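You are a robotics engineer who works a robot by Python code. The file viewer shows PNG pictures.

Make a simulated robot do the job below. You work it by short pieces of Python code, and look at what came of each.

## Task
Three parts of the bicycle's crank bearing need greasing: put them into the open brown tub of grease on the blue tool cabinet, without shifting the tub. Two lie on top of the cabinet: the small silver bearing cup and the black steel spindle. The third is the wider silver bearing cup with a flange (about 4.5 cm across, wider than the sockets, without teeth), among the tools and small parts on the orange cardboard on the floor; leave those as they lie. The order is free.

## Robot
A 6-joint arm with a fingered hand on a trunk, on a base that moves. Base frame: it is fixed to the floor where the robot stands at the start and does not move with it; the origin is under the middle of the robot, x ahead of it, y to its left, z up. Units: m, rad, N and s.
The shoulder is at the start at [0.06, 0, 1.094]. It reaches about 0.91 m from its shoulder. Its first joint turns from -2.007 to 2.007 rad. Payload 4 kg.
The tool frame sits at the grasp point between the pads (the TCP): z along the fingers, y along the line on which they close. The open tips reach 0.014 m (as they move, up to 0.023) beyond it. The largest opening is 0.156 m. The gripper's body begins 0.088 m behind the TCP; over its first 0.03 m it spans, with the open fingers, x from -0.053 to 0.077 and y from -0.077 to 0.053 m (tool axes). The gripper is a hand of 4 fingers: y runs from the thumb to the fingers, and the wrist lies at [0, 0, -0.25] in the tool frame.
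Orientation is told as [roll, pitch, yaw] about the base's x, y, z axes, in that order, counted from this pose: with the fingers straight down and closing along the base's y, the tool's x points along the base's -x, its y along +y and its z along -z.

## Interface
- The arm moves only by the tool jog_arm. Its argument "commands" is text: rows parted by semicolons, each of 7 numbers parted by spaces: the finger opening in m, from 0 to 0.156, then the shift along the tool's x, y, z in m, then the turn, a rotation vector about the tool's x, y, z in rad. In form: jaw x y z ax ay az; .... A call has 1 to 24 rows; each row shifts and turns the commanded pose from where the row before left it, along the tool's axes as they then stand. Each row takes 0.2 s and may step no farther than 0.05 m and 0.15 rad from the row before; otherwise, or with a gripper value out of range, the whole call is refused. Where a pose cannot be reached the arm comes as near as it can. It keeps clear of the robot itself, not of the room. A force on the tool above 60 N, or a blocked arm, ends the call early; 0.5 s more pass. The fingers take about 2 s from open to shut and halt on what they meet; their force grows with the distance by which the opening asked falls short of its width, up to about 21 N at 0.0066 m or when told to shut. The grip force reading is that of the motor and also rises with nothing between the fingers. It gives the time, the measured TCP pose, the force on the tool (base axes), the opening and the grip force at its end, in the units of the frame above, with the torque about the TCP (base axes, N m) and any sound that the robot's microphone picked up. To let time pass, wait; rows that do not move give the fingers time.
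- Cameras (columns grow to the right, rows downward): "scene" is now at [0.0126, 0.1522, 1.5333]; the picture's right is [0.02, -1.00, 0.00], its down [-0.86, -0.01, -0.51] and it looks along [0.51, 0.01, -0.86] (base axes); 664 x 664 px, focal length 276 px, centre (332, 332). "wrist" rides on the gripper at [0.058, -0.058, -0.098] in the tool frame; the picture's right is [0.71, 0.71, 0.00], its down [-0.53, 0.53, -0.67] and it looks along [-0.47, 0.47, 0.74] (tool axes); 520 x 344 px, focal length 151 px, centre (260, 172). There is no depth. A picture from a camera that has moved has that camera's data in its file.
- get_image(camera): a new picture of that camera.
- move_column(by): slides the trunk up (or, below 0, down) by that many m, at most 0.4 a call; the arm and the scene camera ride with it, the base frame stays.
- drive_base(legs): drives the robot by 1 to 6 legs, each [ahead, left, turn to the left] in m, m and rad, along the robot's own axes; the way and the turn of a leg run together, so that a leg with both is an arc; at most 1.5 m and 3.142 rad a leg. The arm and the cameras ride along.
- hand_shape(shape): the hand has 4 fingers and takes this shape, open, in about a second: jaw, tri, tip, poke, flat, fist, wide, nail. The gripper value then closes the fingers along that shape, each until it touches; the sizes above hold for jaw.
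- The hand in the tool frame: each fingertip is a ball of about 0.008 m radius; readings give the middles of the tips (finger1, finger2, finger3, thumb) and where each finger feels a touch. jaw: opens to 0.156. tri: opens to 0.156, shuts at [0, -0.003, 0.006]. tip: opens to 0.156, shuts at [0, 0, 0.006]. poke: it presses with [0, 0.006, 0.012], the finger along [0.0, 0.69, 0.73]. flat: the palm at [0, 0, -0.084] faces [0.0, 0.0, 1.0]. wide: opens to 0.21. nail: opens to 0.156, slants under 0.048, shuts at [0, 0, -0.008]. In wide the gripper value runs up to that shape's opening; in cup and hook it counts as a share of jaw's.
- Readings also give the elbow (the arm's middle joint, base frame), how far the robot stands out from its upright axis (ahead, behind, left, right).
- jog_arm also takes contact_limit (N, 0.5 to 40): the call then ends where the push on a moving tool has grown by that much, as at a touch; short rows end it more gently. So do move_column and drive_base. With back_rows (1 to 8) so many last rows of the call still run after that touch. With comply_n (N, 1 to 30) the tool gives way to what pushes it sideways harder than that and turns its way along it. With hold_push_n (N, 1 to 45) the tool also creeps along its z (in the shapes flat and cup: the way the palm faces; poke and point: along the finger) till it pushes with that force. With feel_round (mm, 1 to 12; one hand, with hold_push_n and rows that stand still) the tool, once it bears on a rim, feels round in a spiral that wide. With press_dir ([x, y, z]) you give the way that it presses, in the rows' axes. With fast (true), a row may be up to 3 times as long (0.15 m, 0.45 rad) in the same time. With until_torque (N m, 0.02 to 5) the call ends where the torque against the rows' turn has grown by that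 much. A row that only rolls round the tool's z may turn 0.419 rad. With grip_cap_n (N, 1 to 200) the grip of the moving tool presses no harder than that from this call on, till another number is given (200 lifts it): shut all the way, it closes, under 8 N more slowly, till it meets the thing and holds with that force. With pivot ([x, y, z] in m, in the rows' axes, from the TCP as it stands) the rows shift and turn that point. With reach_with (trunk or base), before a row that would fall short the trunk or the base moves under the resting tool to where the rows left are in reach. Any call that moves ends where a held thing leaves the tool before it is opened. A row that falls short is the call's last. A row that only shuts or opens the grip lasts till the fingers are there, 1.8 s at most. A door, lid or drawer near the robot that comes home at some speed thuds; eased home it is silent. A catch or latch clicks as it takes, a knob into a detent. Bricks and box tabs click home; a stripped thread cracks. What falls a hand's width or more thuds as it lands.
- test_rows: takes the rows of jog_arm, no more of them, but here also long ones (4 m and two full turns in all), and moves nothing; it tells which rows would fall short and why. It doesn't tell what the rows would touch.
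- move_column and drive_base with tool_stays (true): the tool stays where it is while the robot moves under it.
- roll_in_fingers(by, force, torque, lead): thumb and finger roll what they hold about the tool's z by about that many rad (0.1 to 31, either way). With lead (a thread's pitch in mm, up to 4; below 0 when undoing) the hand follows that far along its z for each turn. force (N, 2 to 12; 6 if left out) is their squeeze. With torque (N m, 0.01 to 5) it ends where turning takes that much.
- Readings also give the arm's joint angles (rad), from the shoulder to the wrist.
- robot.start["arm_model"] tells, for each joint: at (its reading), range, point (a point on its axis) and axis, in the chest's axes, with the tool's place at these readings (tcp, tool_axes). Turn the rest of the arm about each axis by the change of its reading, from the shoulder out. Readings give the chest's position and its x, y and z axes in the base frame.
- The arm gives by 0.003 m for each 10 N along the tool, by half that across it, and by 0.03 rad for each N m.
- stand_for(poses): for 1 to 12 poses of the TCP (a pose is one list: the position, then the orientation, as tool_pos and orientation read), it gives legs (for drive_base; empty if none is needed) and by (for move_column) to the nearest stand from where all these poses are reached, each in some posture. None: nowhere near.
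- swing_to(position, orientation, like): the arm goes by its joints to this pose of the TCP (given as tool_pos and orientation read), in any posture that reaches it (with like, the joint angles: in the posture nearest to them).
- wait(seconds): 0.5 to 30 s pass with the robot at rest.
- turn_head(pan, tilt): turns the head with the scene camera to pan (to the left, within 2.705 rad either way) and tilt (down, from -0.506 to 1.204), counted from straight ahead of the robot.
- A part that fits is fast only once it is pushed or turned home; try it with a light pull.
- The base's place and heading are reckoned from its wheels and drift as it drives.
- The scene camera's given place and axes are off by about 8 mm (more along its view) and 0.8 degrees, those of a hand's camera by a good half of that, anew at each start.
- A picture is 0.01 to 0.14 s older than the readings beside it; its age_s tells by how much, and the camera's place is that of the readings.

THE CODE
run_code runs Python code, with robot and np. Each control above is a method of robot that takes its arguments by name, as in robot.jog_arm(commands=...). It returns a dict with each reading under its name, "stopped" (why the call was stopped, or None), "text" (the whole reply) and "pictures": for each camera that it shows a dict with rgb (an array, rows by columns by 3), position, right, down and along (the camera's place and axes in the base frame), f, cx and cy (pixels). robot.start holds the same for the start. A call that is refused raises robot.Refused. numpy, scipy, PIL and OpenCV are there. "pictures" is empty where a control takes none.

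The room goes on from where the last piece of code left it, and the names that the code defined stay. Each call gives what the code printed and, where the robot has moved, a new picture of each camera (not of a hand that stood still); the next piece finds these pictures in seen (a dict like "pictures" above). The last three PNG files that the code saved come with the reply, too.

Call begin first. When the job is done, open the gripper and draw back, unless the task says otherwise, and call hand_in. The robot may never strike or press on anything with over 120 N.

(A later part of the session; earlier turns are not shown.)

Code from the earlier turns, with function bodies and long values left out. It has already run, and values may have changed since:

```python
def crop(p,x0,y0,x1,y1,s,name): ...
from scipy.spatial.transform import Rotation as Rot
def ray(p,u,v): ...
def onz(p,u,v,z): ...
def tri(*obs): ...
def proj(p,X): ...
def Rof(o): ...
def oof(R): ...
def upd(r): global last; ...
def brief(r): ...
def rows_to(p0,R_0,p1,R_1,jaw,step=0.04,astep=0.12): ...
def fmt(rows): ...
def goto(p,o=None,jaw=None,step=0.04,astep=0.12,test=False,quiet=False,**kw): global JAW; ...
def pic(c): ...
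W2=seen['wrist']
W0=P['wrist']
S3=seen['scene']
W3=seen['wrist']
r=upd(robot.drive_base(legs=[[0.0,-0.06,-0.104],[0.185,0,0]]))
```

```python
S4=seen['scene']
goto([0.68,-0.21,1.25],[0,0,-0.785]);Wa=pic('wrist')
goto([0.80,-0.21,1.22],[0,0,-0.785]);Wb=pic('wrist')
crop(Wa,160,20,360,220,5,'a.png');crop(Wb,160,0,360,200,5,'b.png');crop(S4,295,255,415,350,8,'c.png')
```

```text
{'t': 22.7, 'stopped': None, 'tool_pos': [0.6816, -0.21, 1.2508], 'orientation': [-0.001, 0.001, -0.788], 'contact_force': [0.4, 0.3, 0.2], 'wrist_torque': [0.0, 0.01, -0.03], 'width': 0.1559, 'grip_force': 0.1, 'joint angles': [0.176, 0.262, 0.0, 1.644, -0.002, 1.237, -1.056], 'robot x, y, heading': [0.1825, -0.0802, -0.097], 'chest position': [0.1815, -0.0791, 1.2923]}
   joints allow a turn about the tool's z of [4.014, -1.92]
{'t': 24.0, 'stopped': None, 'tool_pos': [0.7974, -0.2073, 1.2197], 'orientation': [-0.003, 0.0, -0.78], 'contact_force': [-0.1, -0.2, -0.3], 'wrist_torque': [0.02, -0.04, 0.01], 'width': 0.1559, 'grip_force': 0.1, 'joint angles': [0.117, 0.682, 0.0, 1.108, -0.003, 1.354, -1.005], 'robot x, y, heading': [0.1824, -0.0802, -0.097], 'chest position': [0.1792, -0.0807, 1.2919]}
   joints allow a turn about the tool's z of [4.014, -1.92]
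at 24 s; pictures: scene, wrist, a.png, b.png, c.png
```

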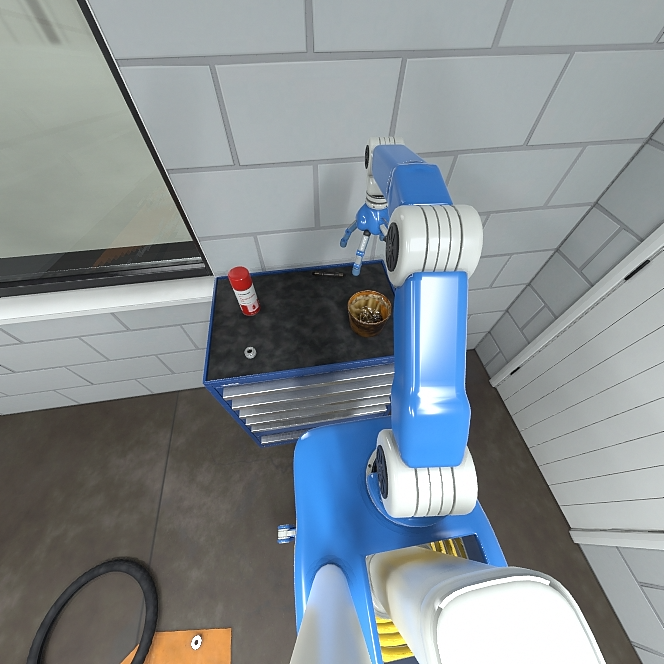

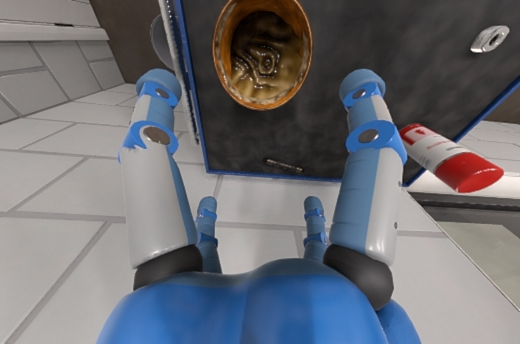

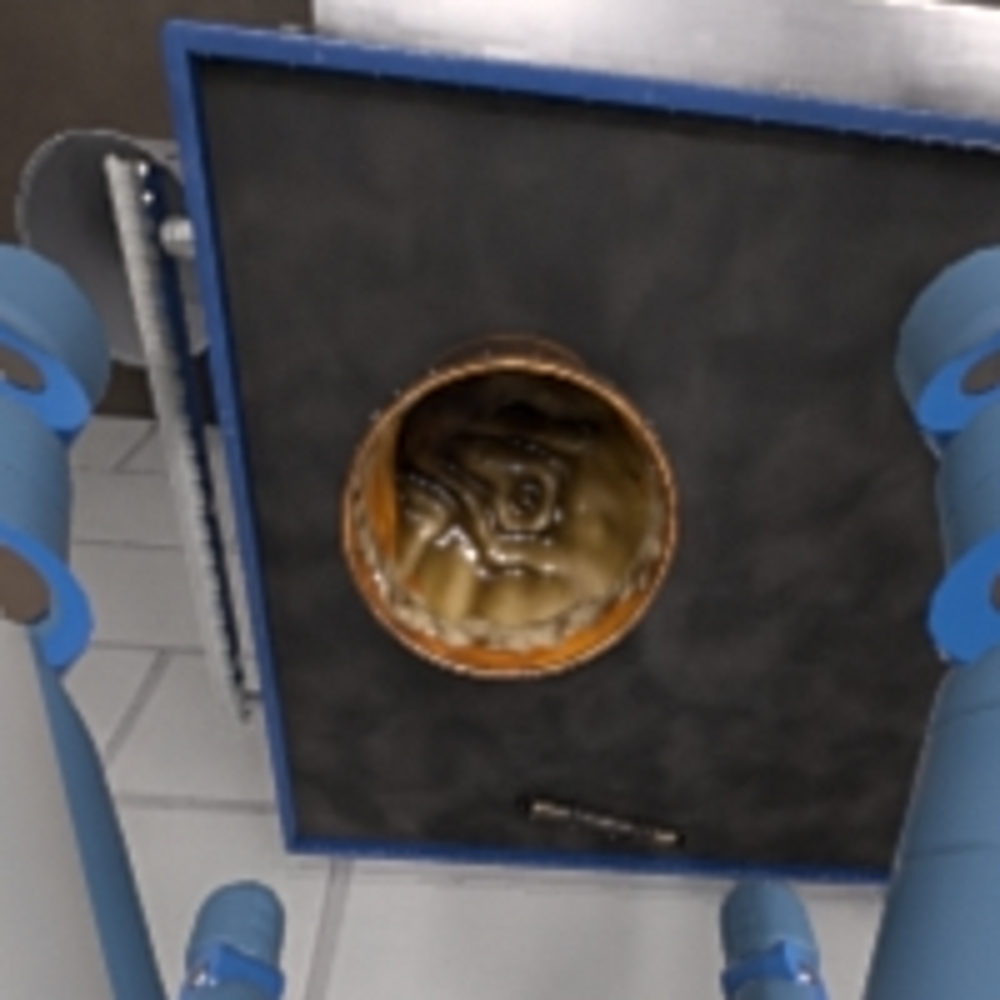

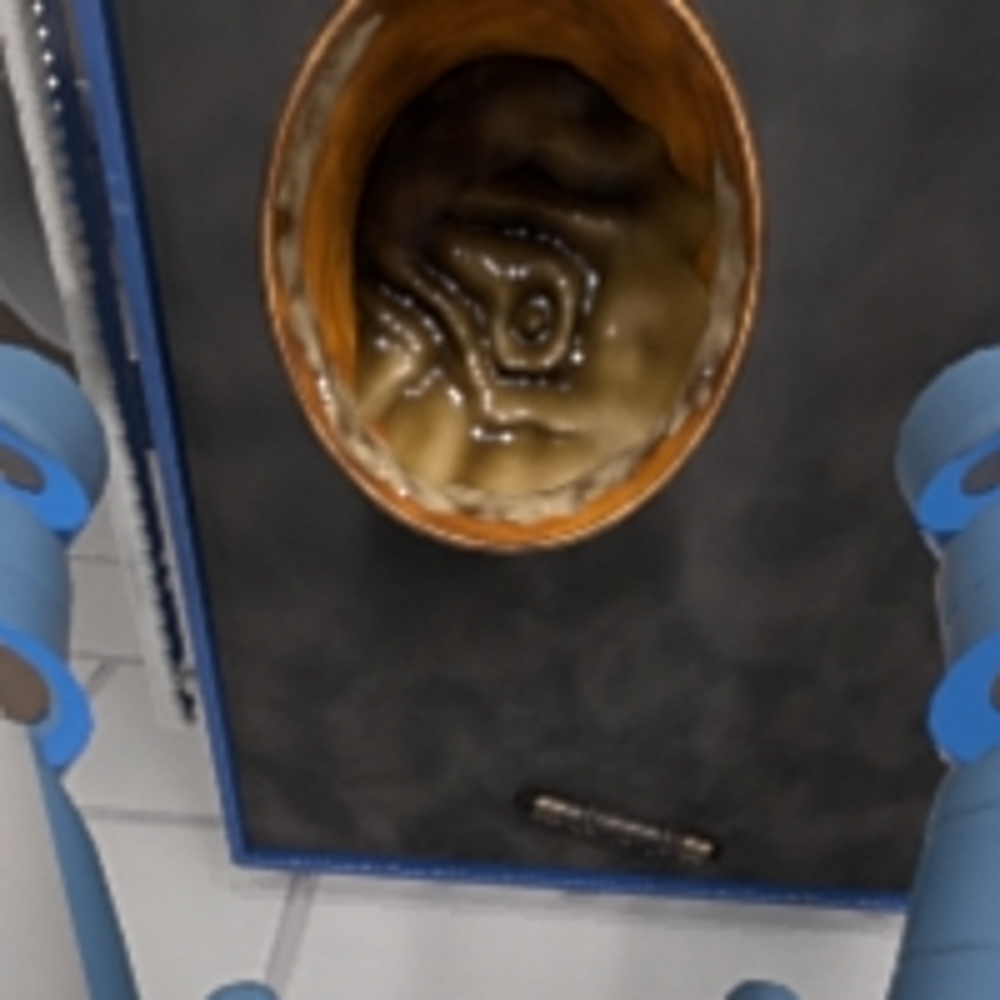

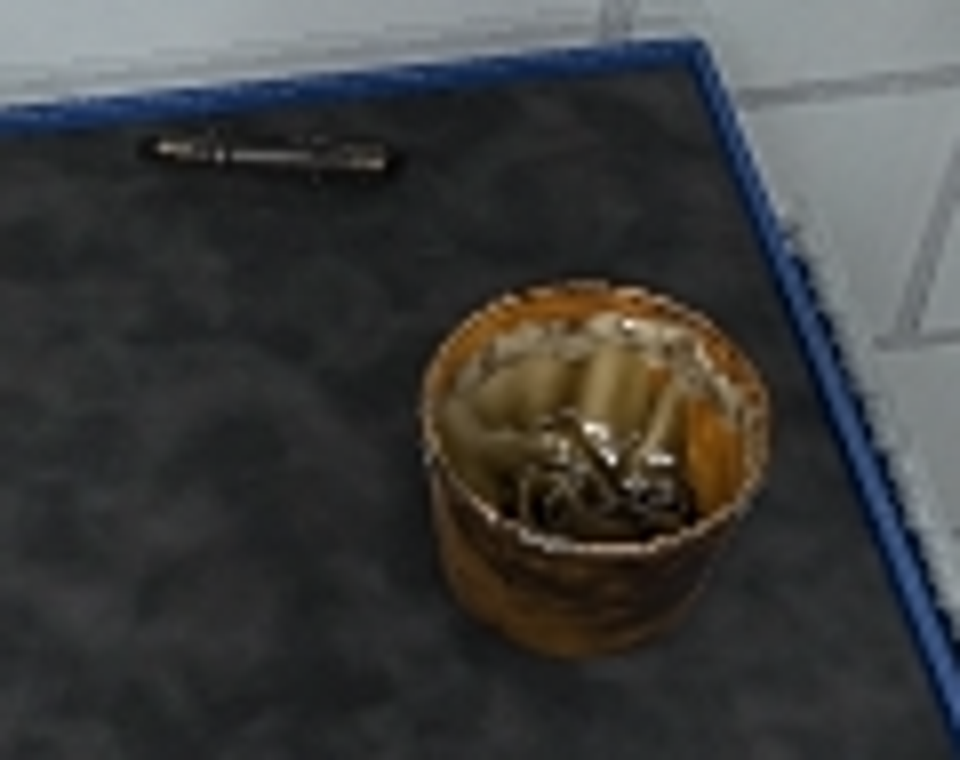

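```python
from scipy.optimize import least_squares
def uv(pts,x0,y0,s): return [(x0+a/s,y0+b/s) for a,b in pts]
def fitcircle(views,x0):
    def res(x):
        out=[]
        for p,pts in views:
            for u,v in pts:
                q=onz(p,u,v,x[2]);out.append(np.hypot(q[0]-x[0],q[1]-x[1])-x[3])
        return out
    s=least_squares(res,x0);return s.x,np.abs(s.fun).max()
va=(Wa,uv([(343,520),(510,357),(677,510),(510,678),(395,400),(630,398),(395,635),(630,625)],160,20,5))
vb=(Wb,uv([(262,230),(765,230),(510,552),(345,0),(690,0),(330,460),(690,455)],160,0,5))
vs=(S4,uv([(422,410),(590,281),(770,410),(600,553)],295,255,8))
print(fitcircle([va,vb],[0.75,-0.2,1.07,0.07]))
print(fitcircle([va,vb,vs],[0.75,-0.2,1.07,0.07]))
print('grease',tri((Wa,*uv([(528,493)],160,20,5)[0]),(Wb,*uv([(537,318)],160,0,5)[0])))
print('corner',tri((Wa,*uv([(298,840)],160,20,5)[0]),(Wb,*uv([(246,848)],160,0,5)[0]),(S4,*uv([(692,65)],295,255,8)[0])))
print('corner top',tri((Wa,*uv([(286,853)],160,20,5)[0]),(Wb,*uv([(232,864)],160,0,5)[0]),(S4,*uv([(704,38)],295,255,8)[0])))
for a,b,c in [((520,803),(518,800),(402,160)),((683,838),(722,852),(140,148))]:
    print('sp',tri((Wa,*uv([a],160,20,5)[0]),(Wb,*uv([b],160,0,5)[0]),(S4,*uv([c],295,255,8)[0])),onz(Wb,*uv([b],160,0,5)[0],0.975))
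print('cup',tri((S4,250.3,352.5),(Wb,490,39)))
```

```text
(array([ 0.7411, -0.2055,  1.0518,  0.07  ]), np.float64(0.0013619956224748542))
(array([ 0.7382, -0.2052,  1.0693,  0.067 ]), np.float64(0.012401431969566848))
grease (array([ 0.7531, -0.1954,  0.9739]), [0.00020039051106481565, 0.0002003905110647858])
corner (array([ 0.9984, -0.3514,  0.9964]), [0.007197425720199509, 0.0022197013394264697, 0.009225273571766219])
corner top (array([ 1.0047, -0.3591,  1.0044]), [0.008280848055212692, 0.002866223046188999, 0.011099872567898083])
sp (array([ 0.9748, -0.196 ,  0.9854]), [0.008144751785850465, 0.004965864189931291, 0.012711639862285101]) [ 0.9774 -0.1983  0.975 ]
sp (array([ 1.0217, -0.0734,  0.9765]), [0.008907935793794116, 0.005315742925113126, 0.014171784913436455]) [ 1.016  -0.0744  0.975 ]
cup (array([0.7229, 0.1938, 0.9728]), [0.008156540709189784, 0.00815654070919004])
at 24 s; pictures: none, as the robot has not moved
```

```python
print('knee L',tri((W2,298,58),(W3,361,33),(W0,303,62)))
print('knee R',tri((W2,256,4),(W3,295,37)))
print('low handle R',tri((W3,280,83),(S3,373.5,397.5),(W2,217.5,24)))
print('top handle R',tri((W3,296,117),(S3,393.5,332.5),(W2,180,12.5)))
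print('bottom corner R',tri((W3,271.5,82),(S3,375,406)))
for x in (0.86,0.88,0.90,0.92):
    print(x);goto([x,-0.14,1.06],[0,0,-0.3],test=True)
```

```text
knee L (array([0.2986, 0.2268, 0.1894]), [0.006343555645290275, 0.006438114425068871, 0.0012281284589406283])
knee R (array([ 0.3193, -0.1901,  0.1684]), [0.000797050776065698, 0.0007970507760657417])
low handle R (array([ 0.5547, -0.2819,  0.3605]), [0.011019097891852798, 0.013315510720222396, 0.005454076236232941])
top handle R (array([ 0.5508, -0.2809,  0.9331]), [0.0058167405912854485, 0.007628238447987839, 0.0054439935821429565])
bottom corner R (array([ 0.5883, -0.3292,  0.1532]), [0.00851342255617146, 0.008513422556171369])
0.86
every row is in reach
fingertips at the last pose, as now bent (base frame): [[0.78, -0.114, 1.055], [0.888, -0.058, 1.055], [0.944, -0.165, 1.055], [0.836, -0.222, 1.054]]
0.88
every row is in reach
fingertips at the last pose, as now bent (base frame): [[0.8, -0.114, 1.055], [0.908, -0.058, 1.055], [0.964, -0.166, 1.055], [0.856, -0.222, 1.054]]
0.9
every row is in reach
fingertips at the last pose, as now bent (base frame): [[0.82, -0.114, 1.054], [0.928, -0.058, 1.055], [0.984, -0.165, 1.055], [0.876, -0.222, 1.054]]
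0.92
would fall short: row 6 (row 6: the arm is stretched; short by 0.03 m and 0.07 rad; no clear posture reaches the last pose from here; it does with the base 0.1 m ahead and 0.0 to the left; it does with the tool turned by [0.244, -0.471, 0.0] rad about the base axes; with reach_with the robot looks for a place from which the rows are in reach)
fingertips at the last pose, as now bent (base frame): [[0.84, -0.114, 1.055], [0.948, -0.058, 1.055], [1.004, -0.166, 1.055], [0.896, -0.222, 1.054]]
at 24 s; pictures: scene, wrist
```

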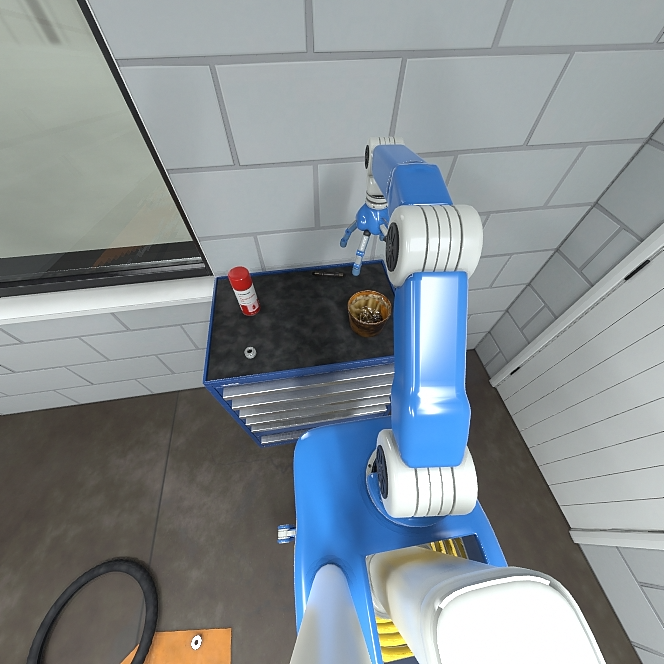

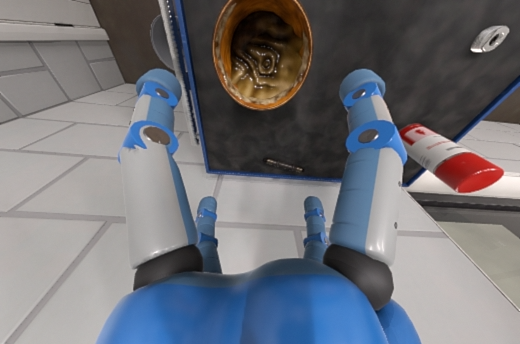

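```python
n_=np.array([0.9943,-0.1068,0]);t_=np.array([0.1068,0.9943,0])
for z in (0.97,0.985):
    a=onz(Wa,*uv([(165,20)],160,20,5)[0],z);b=onz(Wa,*uv([(1000,118)],160,20,5)[0],z);print(a,b,a@n_,b@n_)
for q in [(100,401),(180,390),(450,353)]: print('wall',onz(S4,*q,0)@n_)
print('bottom',onz(S4,262,447,0.153)@n_)
goto([0.78,-0.15,1.24],[0,0,-1.09],jaw=0.06)
r=upd(robot.drive_base(legs=[[0.065,0,0]]));brief(r);print(r['stands out'])
r=upd(robot.move_column(by=-0.05));brief(r)
```

```text
[ 0.5811 -0.3289  0.97  ] [ 0.6093 -0.0175  0.97  ] 0.6129216330221092 0.6076718127091983
[ 0.5818 -0.3241  0.985 ] [ 0.6089 -0.025   0.985 ] 0.6131326222136331 0.6080906332670291
wall 1.1047254209650748
wall 1.110148414010623
wall 1.129603503345425
bottom 0.622928875333216
{'t': 25.9, 'stopped': None, 'tool_pos': [0.7779, -0.1489, 1.2388], 'orientation': [0.003, -0.001, -1.093], 'contact_force': [0.5, 0.0, -0.4], 'wrist_torque': [-0.02, 0.02, 0.04], 'width': 0.0626, 'grip_force': 0.0, 'joint angles': [0.021, 0.541, 0.0, 1.274, 0.002, 1.323, -0.599], 'robot x, y, heading': [0.1825, -0.0802, -0.097], 'chest position': [0.1823, -0.0804, 1.2926]}
   joints allow a turn about the tool's z of [3.491, -2.269]
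{'t': 28.1, 'stopped': None, 'tool_pos': [0.8428, -0.1544, 1.2386], 'orientation': [0.004, -0.003, -1.091], 'contact_force': [0.1, -0.2, -0.1], 'wrist_torque': [-0.03, 0.03, 0.0], 'width': 0.0595, 'grip_force': 0.1, 'joint angles': [0.019, 0.539, 0.0, 1.278, 0.002, 1.319, -0.597], 'robot x, y, heading': [0.2472, -0.0857, -0.102], 'chest position': [0.2465, -0.0851, 1.292]}
[0.668, 0.324, 0.373, 0.373]
{'t': 29.4, 'stopped': None, 'tool_pos': [0.8408, -0.1558, 1.1898], 'orientation': [0.005, -0.003, -1.091], 'contact_force': [-0.9, 0.4, -0.9], 'wrist_torque': [0.01, -0.02, -0.02], 'width': 0.0595, 'grip_force': 0.0, 'joint angles': [0.021, 0.539, 0.0, 1.278, 0.002, 1.319, -0.597], 'robot x, y, heading': [0.2472, -0.0857, -0.102], 'chest position': [0.245, -0.0855, 1.2421]}
at 29 s; pictures: scene, wrist
```

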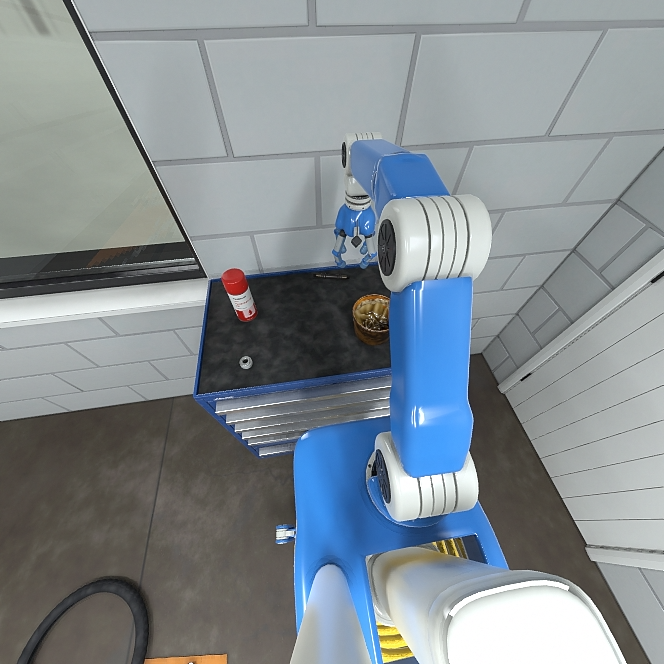

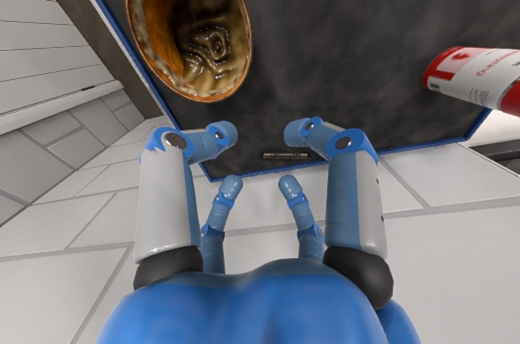

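```python
Wc=seen['wrist']
goto([0.92,-0.15,1.13],[0,0,-1.09]);Wd=pic('wrist')
goto([0.93,-0.15,1.04],[0,0,-1.09]);We=pic('wrist')
crop(Wc,200,90,360,210,6,'a.png');crop(Wd,200,70,360,190,6,'b.png');crop(We,180,70,380,210,5,'c.png')
```

```text
{'t': 30.4, 'stopped': None, 'tool_pos': [0.9234, -0.1482, 1.1317], 'orientation': [-0.004, 0.003, -1.09], 'contact_force': [1.0, -0.2, -0.2], 'wrist_torque': [-0.03, -0.01, -0.03], 'width': 0.0595, 'grip_force': 0.2, 'joint angles': [-0.007, 0.916, 0.0, 0.819, 0.002, 1.41, -0.571], 'robot x, y, heading': [0.2471, -0.0857, -0.102], 'chest position': [0.2469, -0.0855, 1.2416]}
   joints allow a turn about the tool's z of [3.491, -2.443]
{'t': 31.8, 'stopped': None, 'tool_pos': [0.9274, -0.15, 1.0387], 'orientation': [0.005, -0.003, -1.091], 'contact_force': [0.5, 1.0, 0.4], 'wrist_torque': [0.01, 0.0, -0.02], 'width': 0.0595, 'grip_force': 0.0, 'joint angles': [-0.005, 1.018, 0.0, 0.902, 0.0, 1.218, -0.571], 'robot x, y, heading': [0.2472, -0.0857, -0.102], 'chest position': [0.2468, -0.0855, 1.2416]}
   joints allow a turn about the tool's z of [3.491, -2.443]
at 32 s; pictures: scene, wrist, a.png, b.png, c.png
```

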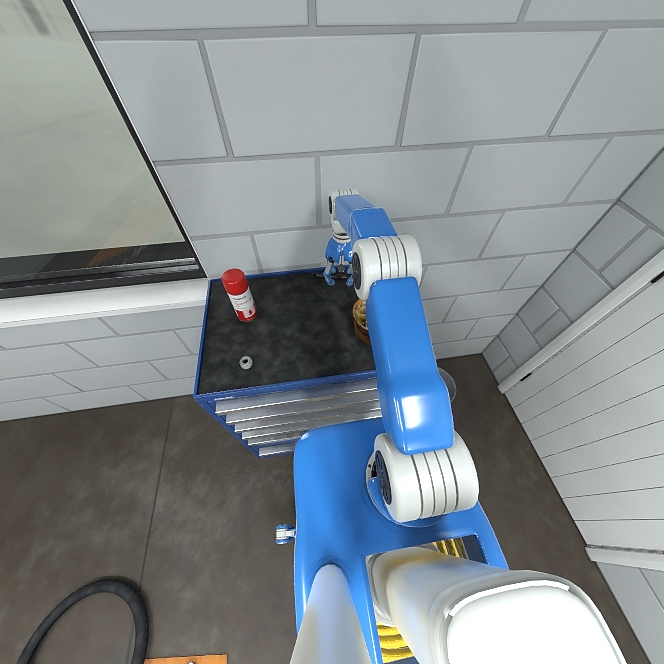

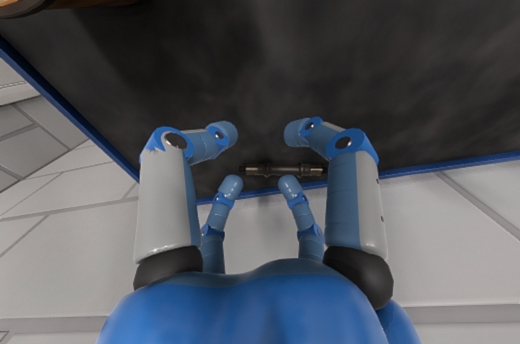

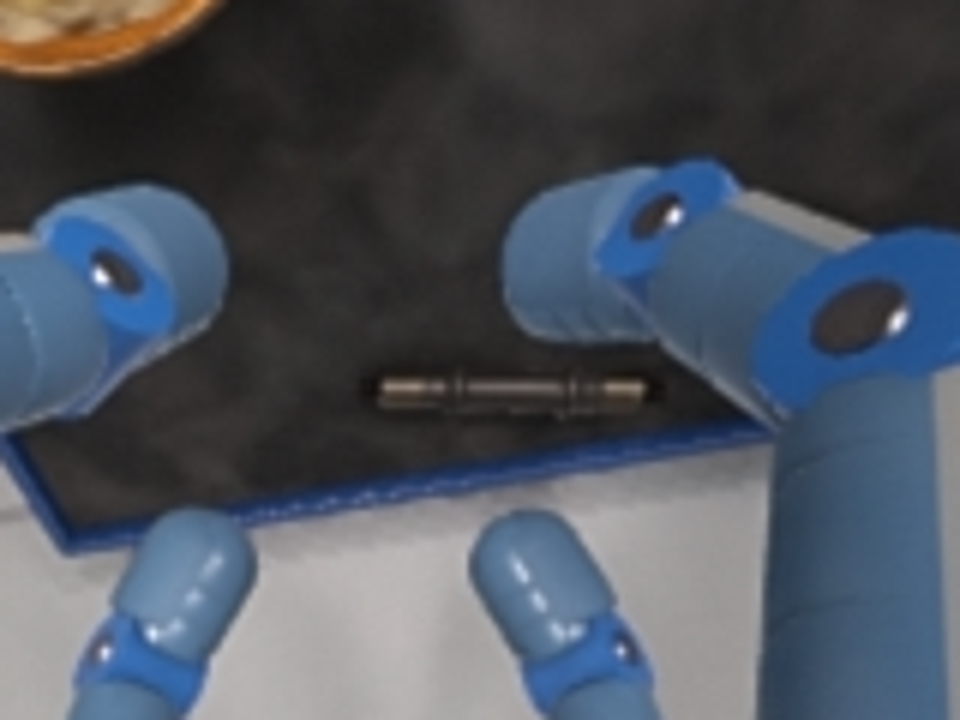

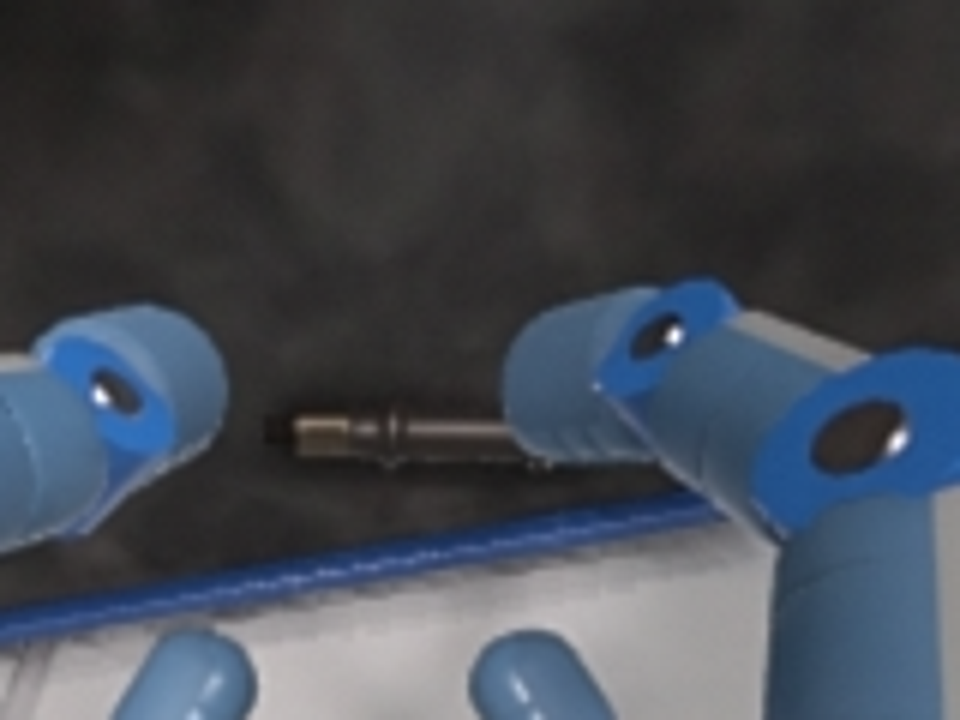

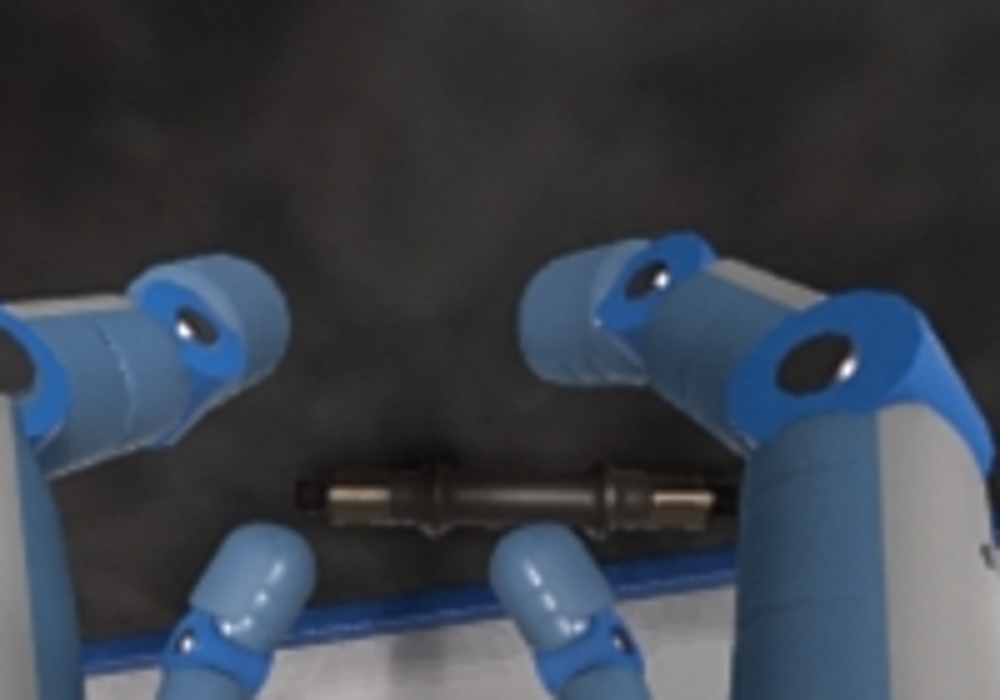

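```python
c=lambda *p:uv([p],200,90,6)[0]; d=lambda *p:uv([p],200,70,6)[0]; e=lambda *p:uv([p],180,70,5)[0]
print('sq R',tri((Wc,*c(379,393)),(Wd,*d(294,436)),(We,*e(329,502))))
print('sq L',tri((Wc,*c(644,395)),(We,*e(713,506))))
print('end R',tri((Wc,*c(361,390)),(Wd,*d(264,432)),(We,*e(294,494))))
print('collar R',tri((Wc,*c(457,392)),(Wd,*d(392,436)),(We,*e(436,498))))
print('collar L',tri((Wc,*c(573,394)),(We,*e(603,500))))
R=Rof(last['orientation']);p=np.array(last['tool_pos'])
for f in last['fingertips']: print(f,(proj(We,p+R@np.array(f))-[180,70])*5)
r=goto([0.93,-0.15,0.99],[0,0,-1.09])
r=goto([0.93,-0.15,0.955],[0,0,-1.09],step=0.003,contact_limit=3)
print(r['text'])
```

```text
sq R (array([ 0.9874, -0.1902,  0.9647]), [0.0003042080871391365, 0.00026801888391219194, 7.409867191367857e-05])
sq L (array([ 1.0224, -0.0802,  0.9665]), [3.928436364129834e-05, 3.92843636411686e-05])
end R (array([ 0.9813, -0.1979,  0.9668]), [0.0012121131333826124, 0.0005637783311746816, 0.0013149219263750302])
collar R (array([ 0.9979, -0.1588,  0.9631]), [0.0010239165959752428, 0.00031905204386797583, 0.0008662683255980574])
collar L (array([ 1.0247, -0.1094,  0.9508]), [0.0007431156041741765, 0.0007431156041741783])
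[0.0382, 0.0001, 0.0066] [572.892  317.3565]
[-0.0004, 0.0382, 0.0053] [530.2764 573.2813]
[-0.0385, 0.0004, 0.006] [257.8617 571.4819]
[-0.0005, -0.0375, 0.0058] [213.0342 324.77  ]
{'t': 32.8, 'stopped': None, 'tool_pos': [0.9289, -0.1502, 0.9892], 'orientation': [-0.002, -0.001, -1.091], 'contact_force': [0.2, -0.6, -0.5], 'wrist_torque': [-0.01, 0.0, -0.03], 'width': 0.0595, 'grip_force': 0.1, 'joint angles': [-0.005, 1.098, 0.0, 0.901, 0.0, 1.143, -0.572], 'robot x, y, heading': [0.2472, -0.0857, -0.102], 'chest position': [0.2468, -0.0854, 1.2416]}
   joints allow a turn about the tool's z of [3.491, -2.443]
{'t': 34.6, 'stopped': "stopped in row 7: the force on the tool changed by as much as was asked; the commanded pose now lies on the row's line, as far along as the tool got", 'tool_pos': [0.9312, -0.1492, 0.9759], 'orientation': [0.0, -0.001, -1.091], 'contact_force': [0.7, 0.8, -0.3], 'wrist_torque': [0.01, -0.03, 0.04], 'width': 0.0599, 'grip_force': 0.0, 'joint angles': [-0.005, 1.131, 0.0, 0.88, 0.0, 1.131, -0.572], 'robot x, y, heading': [0.2472, -0.0857, -0.102], 'chest position': [0.2458, -0.0863, 1.2418]}
   joints allow a turn about the tool's z of [3.491, -2.443]
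   stopped in row 7 the force on the tool changed by as much as was asked; the commanded pose now lies on the row's line, as far along as the tool got
t: 34.6
tool_pos: [0.9312, -0.1492, 0.9759]
orientation: [0.0, -0.001, -1.091]
contact_force: [0.7, 0.8, -0.3]
wrist_torque: [0.01, -0.03, 0.04]
width: 0.0599
grip_force: 0.0
shape: jaw
fingertips: [[0.0382, 0.0001, 0.0066], [-0.0004, 0.0382, 0.0053], [-0.0385, 0.0004, 0.006], [-0.0005, -0.0375, 0.0058]]
joint angles: [-0.005, 1.131, 0.0, 0.88, 0.0, 1.131, -0.572]
elbow: [0.5983, -0.1214, 1.3396]
joints allow a turn about the tool's z of: [3.491, -2.443]
trunk travel left (down, up): [-0.797, 0.193]
robot x, y, heading: [0.2472, -0.0857, -0.102]
stands out: [0.756, 0.324, 0.372, 0.373]
chest position: [0.2458, -0.0863, 1.2418]
chest axes: [[0.9953, -0.0969, 0.0003], [0.0969, 0.9953, 0.0], [-0.0003, 0.0, 1.0]]
head pan, tilt: [-0.152, 0.948]
stopped in row 7: the force on the tool changed by as much as was asked; the commanded pose now lies on the row's line, as far along as the tool got
at 35 s; pictures: scene, wrist
```

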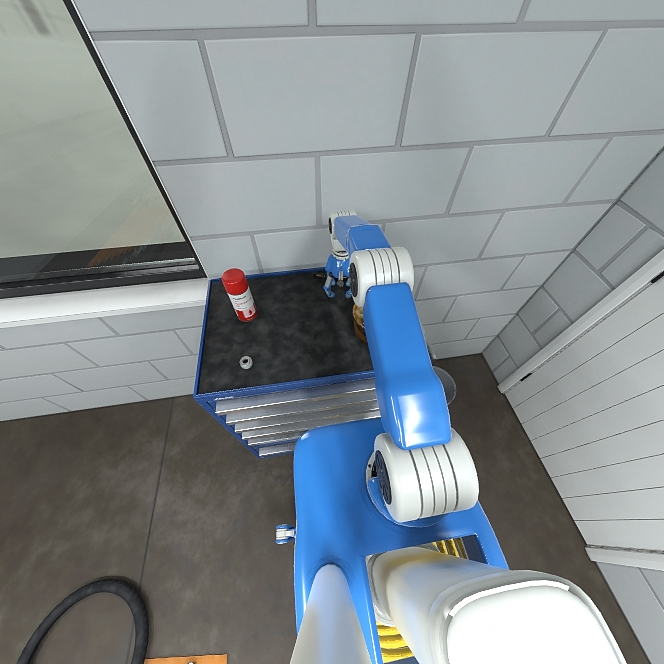

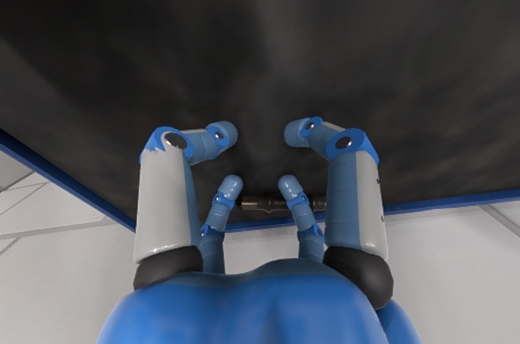

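```python
def fx(p):
    q=dict(p)
    if q['cx']==260: q['cx']=261.8
    return q
A=onz(fx(We),*e(294,494),0.971);B=onz(fx(We),*e(713,503),0.971);C=onz(fx(We),*e(436,498),0.971);C2=onz(fx(We),*e(603,500),0.971)
print(A,B,C,C2,onz(fx(Wd),*d(392,436),0.971),np.arctan2(*(B-A)[1::-1]))
# knuckle geometry in the tool frame
W=seen['wrist'];R=Rof(last['orientation']);p=np.array(last['tool_pos'])
for px in [(343,143),(311,126),(358,262)]:
    o,dd=ray(fx(W),*px);o=R.T@(o-p);dd=R.T@dd;print('knuckle',o+dd*(-0.009-o[1])/dd[1])
ax=(B-A)/np.linalg.norm(B-A); yawS=np.arctan2(ax[1],ax[0])-np.pi/2-np.pi/4
Rg=Rot.from_rotvec(-0.16*ax).as_matrix()@Rof([0,0,yawS]);print(yawS,Rg[:,2])
goto([0.93,-0.15,1.03],jaw=0.05)
goto([C[0],C[1],0.975],Rg,test=True)
goto([C[0]-0.005,C[1]+0.002,1.02],Rg,test=True)
```

```text
[ 0.9757 -0.1987  0.971 ] [ 1.0158 -0.0838  0.971 ] [ 0.9896 -0.1602  0.971 ] [ 1.0049 -0.1142  0.971 ] [ 0.9924 -0.1613  0.971 ] 1.235300879567153
knuckle [ 0.0585 -0.009  -0.041 ]
knuckle [ 0.0505 -0.009  -0.0119]
knuckle [ 0.0444 -0.009  -0.0848]
-1.1208936106251919 [ 0.1504 -0.0525 -0.9872]
{'t': 35.4, 'stopped': None, 'tool_pos': [0.928, -0.1492, 1.0307], 'orientation': [0.0, -0.001, -1.091], 'contact_force': [0.8, -0.2, -0.1], 'wrist_torque': [-0.01, 0.05, 0.0], 'width': 0.0468, 'grip_force': 0.1, 'joint angles': [-0.003, 1.031, 0.0, 0.897, 0.0, 1.211, -0.572], 'robot x, y, heading': [0.2472, -0.0857, -0.102], 'chest position': [0.246, -0.086, 1.2421]}
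   joints allow a turn about the tool's z of [3.491, -2.443]
every row is in reach
fingertips at the last pose, as now bent (base frame): [[0.982, -0.142, 0.969], [1.012, -0.152, 0.974], [1.002, -0.183, 0.974], [0.969, -0.174, 0.966]]
every row is in reach
fingertips at the last pose, as now bent (base frame): [[0.977, -0.14, 1.014], [1.007, -0.15, 1.019], [0.997, -0.181, 1.019], [0.964, -0.172, 1.012]]
at 35 s; pictures: scene, wrist
```

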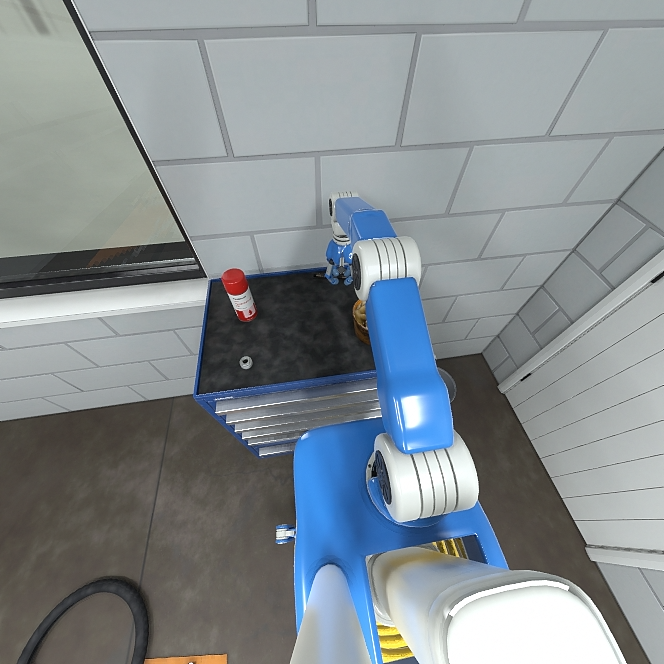

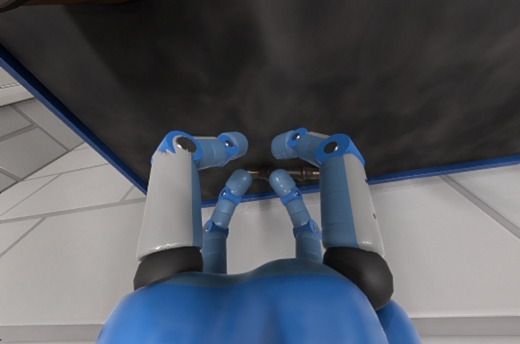

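```python
C=np.array([0.9905,-0.1605,0.971])
goto([C[0]-0.006,C[1]+0.002,1.01],Rg,step=0.02,astep=0.05)
r=upd(robot.wait(seconds=0.5));brief(r)
Wf=pic('wrist');crop(Wf,200,100,360,220,6,'a.png')
print((proj(fx(Wf),C)-[200,100])*6,(proj(fx(Wf),A)-[200,100])*6)
```

```text
{'t': 37.6, 'stopped': None, 'tool_pos': [0.9867, -0.1591, 1.0084], 'orientation': [0.115, -0.111, -1.124], 'contact_force': [-0.2, 0.5, -0.6], 'wrist_torque': [0.01, -0.01, 0.05], 'width': 0.0502, 'grip_force': 0.1, 'joint angles': [-0.012, 1.187, 0.0, 0.684, -0.042, 1.117, -0.522], 'robot x, y, heading': [0.2472, -0.0857, -0.102], 'chest position': [0.2456, -0.0859, 1.2421]}
   joints allow a turn about the tool's z of [3.491, -2.443]
{'t': 38.1, 'stopped': None, 'tool_pos': [0.9868, -0.159, 1.0088], 'orientation': [0.115, -0.111, -1.124], 'contact_force': [0.0, -0.4, 0.6], 'wrist_torque': [0.0, -0.03, -0.04], 'width': 0.0502, 'grip_force': 0.1, 'joint angles': [-0.012, 1.187, 0.0, 0.684, -0.042, 1.117, -0.522], 'robot x, y, heading': [0.2472, -0.0857, -0.102], 'chest position': [0.2455, -0.0859, 1.2421]}
   mean force [0.26, 0.2, 0.45]
[366.9036 245.4842] [126.3525 239.192 ]
at 38 s; pictures: scene, wrist, a.png
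```

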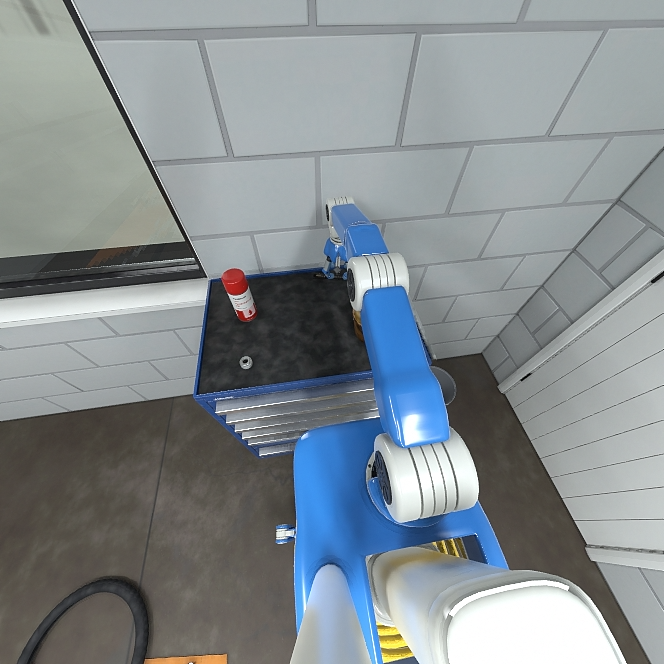

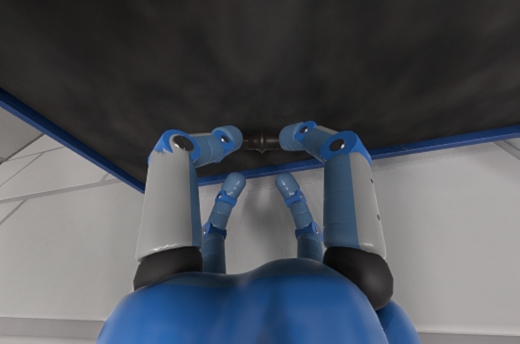

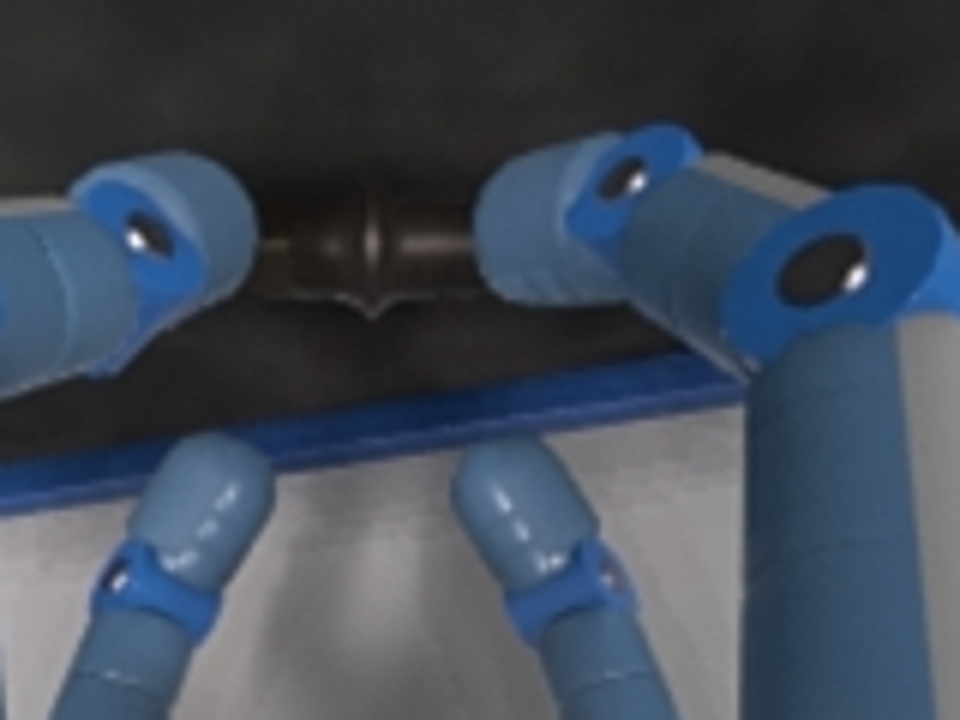

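```python
goto([C[0]-0.001,C[1]+0.0005,0.988],Rg,step=0.006,contact_limit=4)
r=goto([C[0]-0.0005,C[1]+0.0005,0.973],Rg,step=0.002,contact_limit=2.5)
print(r['text'])
Wf=pic('wrist');crop(Wf,200,100,360,220,6,'a.png')
```

```text
{'t': 39.4, 'stopped': None, 'tool_pos': [0.9892, -0.1603, 0.99], 'orientation': [0.115, -0.111, -1.123], 'contact_force': [0.5, -0.4, -0.2], 'wrist_torque': [0.01, 0.01, -0.05], 'width': 0.0502, 'grip_force': 0.1, 'joint angles': [-0.01, 1.236, 0.0, 0.649, -0.042, 1.101, -0.524], 'robot x, y, heading': [0.2472, -0.0857, -0.102], 'chest position': [0.2445, -0.0858, 1.243]}
   joints allow a turn about the tool's z of [3.491, -2.443]
{'t': 41.3, 'stopped': "stopped in row 7: the force on the tool changed by as much as was asked; the commanded pose now lies on the row's line, as far along as the tool got", 'tool_pos': [0.9896, -0.161, 0.9805], 'orientation': [0.114, -0.108, -1.132], 'contact_force': [0.7, -0.2, 0.2], 'wrist_torque': [0.03, -0.01, -0.04], 'width': 0.05, 'grip_force': 0.1, 'joint angles': [-0.01, 1.258, 0.0, 0.634, -0.044, 1.098, -0.513], 'robot x, y, heading': [0.2472, -0.0857, -0.102], 'chest position': [0.2446, -0.0858, 1.243]}
   joints allow a turn about the tool's z of [3.491, -2.443]
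   stopped in row 7 the force on the tool changed by as much as was asked; the commanded pose now lies on the row's line, as far along as the tool got
t: 41.3
tool_pos: [0.9896, -0.161, 0.9805]
orientation: [0.114, -0.108, -1.132]
contact_force: [0.7, -0.2, 0.2]
wrist_torque: [0.03, -0.01, -0.04]
width: 0.05
grip_force: 0.1
shape: jaw
fingertips: [[0.0325, 0.0, 0.006], [-0.001, 0.0332, 0.0054], [-0.0323, -0.0003, 0.0054], [-0.0003, -0.033, 0.0059]]
joint angles: [-0.01, 1.258, 0.0, 0.634, -0.044, 1.098, -0.513]
elbow: [0.6114, -0.1177, 1.3045]
joints allow a turn about the tool's z of: [3.491, -2.443]
trunk travel left (down, up): [-0.797, 0.193]
robot x, y, heading: [0.2472, -0.0857, -0.102]
stands out: [0.809, 0.324, 0.373, 0.373]
chest position: [0.2446, -0.0858, 1.243]
chest axes: [[0.9953, -0.0969, 0.0001], [0.0969, 0.9953, 0.0], [-0.0001, 0.0, 1.0]]
head pan, tilt: [-0.152, 0.948]
stopped in row 7: the force on the tool changed by as much as was asked; the commanded pose now lies on the row's line, as far along as the tool got
at 41 s; pictures: scene, wrist, a.png
```

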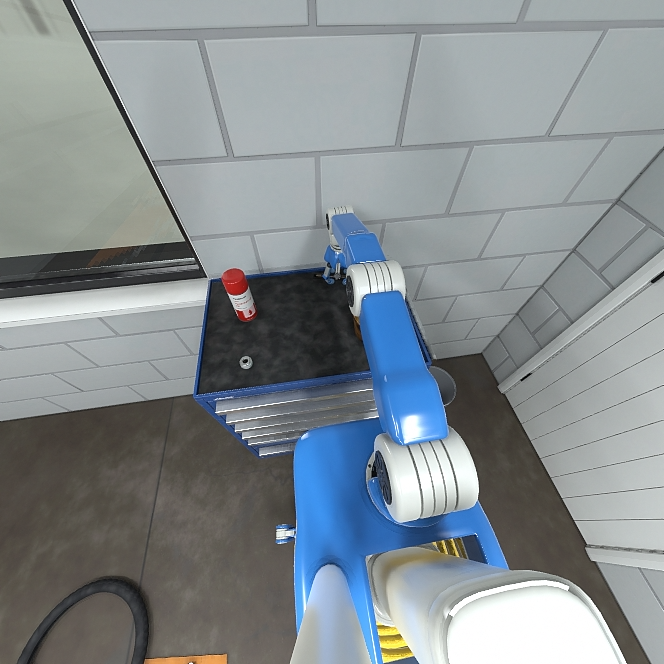

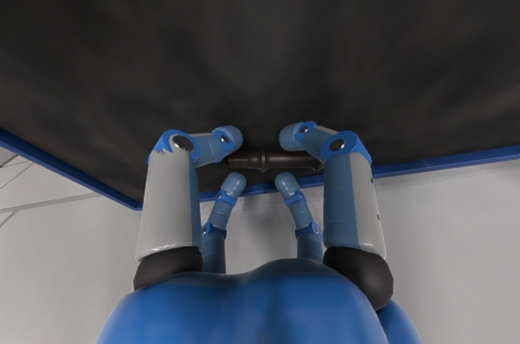

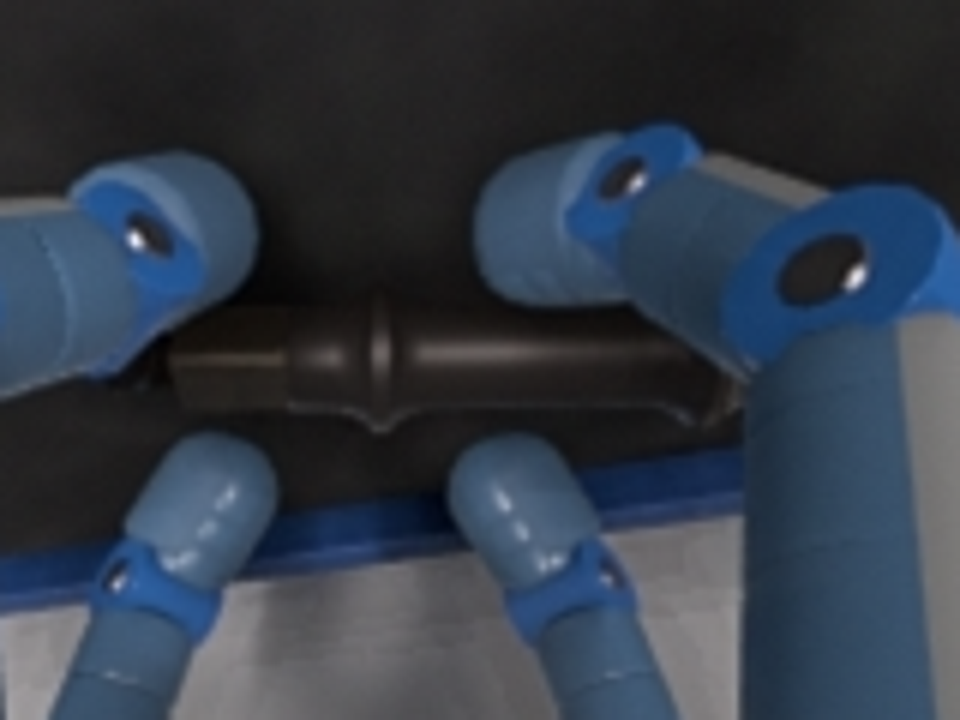

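```python
r=upd(robot.jog_arm(commands="0.043 0 0 0.0008 0 0 0; 0.037 0 0 0.0008 0 0 0; 0.033 0 0 0.0004 0 0 0; 0.033 0 0 0 0 0 0"));brief(r)
r=upd(robot.jog_arm(commands="0 0 0 0 0 0 0; 0 0 0 0 0 0 0; 0 0 0 0 0 0 0",grip_cap_n=14));JAW=0;print(r['text'])
Wf=pic('wrist');crop(Wf,200,100,360,220,6,'a.png')
```

```text
{'t': 42.8, 'stopped': 'stopped in row 3: the held thing left the tool; the commanded pose is now the measured one', 'tool_pos': [0.9894, -0.1616, 0.9795], 'orientation': [0.115, -0.112, -1.133], 'contact_force': [-0.5, 0.2, 1.4], 'wrist_torque': [0.03, -0.04, -0.01], 'width': 0.0311, 'grip_force': 17.2, 'joint angles': [-0.01, 1.255, 0.0, 0.641, -0.044, 1.091, -0.515], 'robot x, y, heading': [0.2472, -0.0857, -0.102], 'chest position': [0.2443, -0.0858, 1.243]}
   touch [[0.0121, 0.0009, 0.0039], [0.0017, 0.0117, 0.0085], [-0.0112, -0.0029, 0.0068], [-0.0024, -0.0136, 0.005]]
   joints allow a turn about the tool's z of [3.491, -2.443]
   stopped in row 3 the held thing left the tool; the commanded pose is now the measured one
t: 43.6
tool_pos: [0.9896, -0.1616, 0.9799]
orientation: [0.115, -0.112, -1.133]
contact_force: [1.0, -0.2, 1.6]
mean force: [-0.01, 0.08, 2.35]
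wrist_torque: [-0.01, -0.01, 0.01]
width: 0.0292
grip_force: 13.5
shape: jaw
fingertips: [[0.0152, -0.0021, 0.0035], [-0.0015, 0.015, 0.0025], [-0.0138, 0.0021, 0.0031], [-0.0001, -0.0178, 0.0034]]
touch: [[0.0109, 0.0009, 0.0058], [0.0015, 0.0108, 0.0079], [-0.0117, -0.0019, 0.0088], [-0.003, -0.0128, 0.0044]]
joint angles: [-0.01, 1.255, 0.0, 0.641, -0.044, 1.091, -0.515]
elbow: [0.6072, -0.1174, 1.306]
joints allow a turn about the tool's z of: [3.491, -2.443]
trunk travel left (down, up): [-0.797, 0.193]
robot x, y, heading: [0.2472, -0.0857, -0.102]
stands out: [0.8, 0.324, 0.373, 0.373]
chest position: [0.2444, -0.0858, 1.243]
chest axes: [[0.9953, -0.0969, 0.0002], [0.0969, 0.9953, 0.0], [-0.0002, 0.0, 1.0]]
head pan, tilt: [-0.152, 0.948]
at 44 s; pictures: scene, wrist, a.png
```

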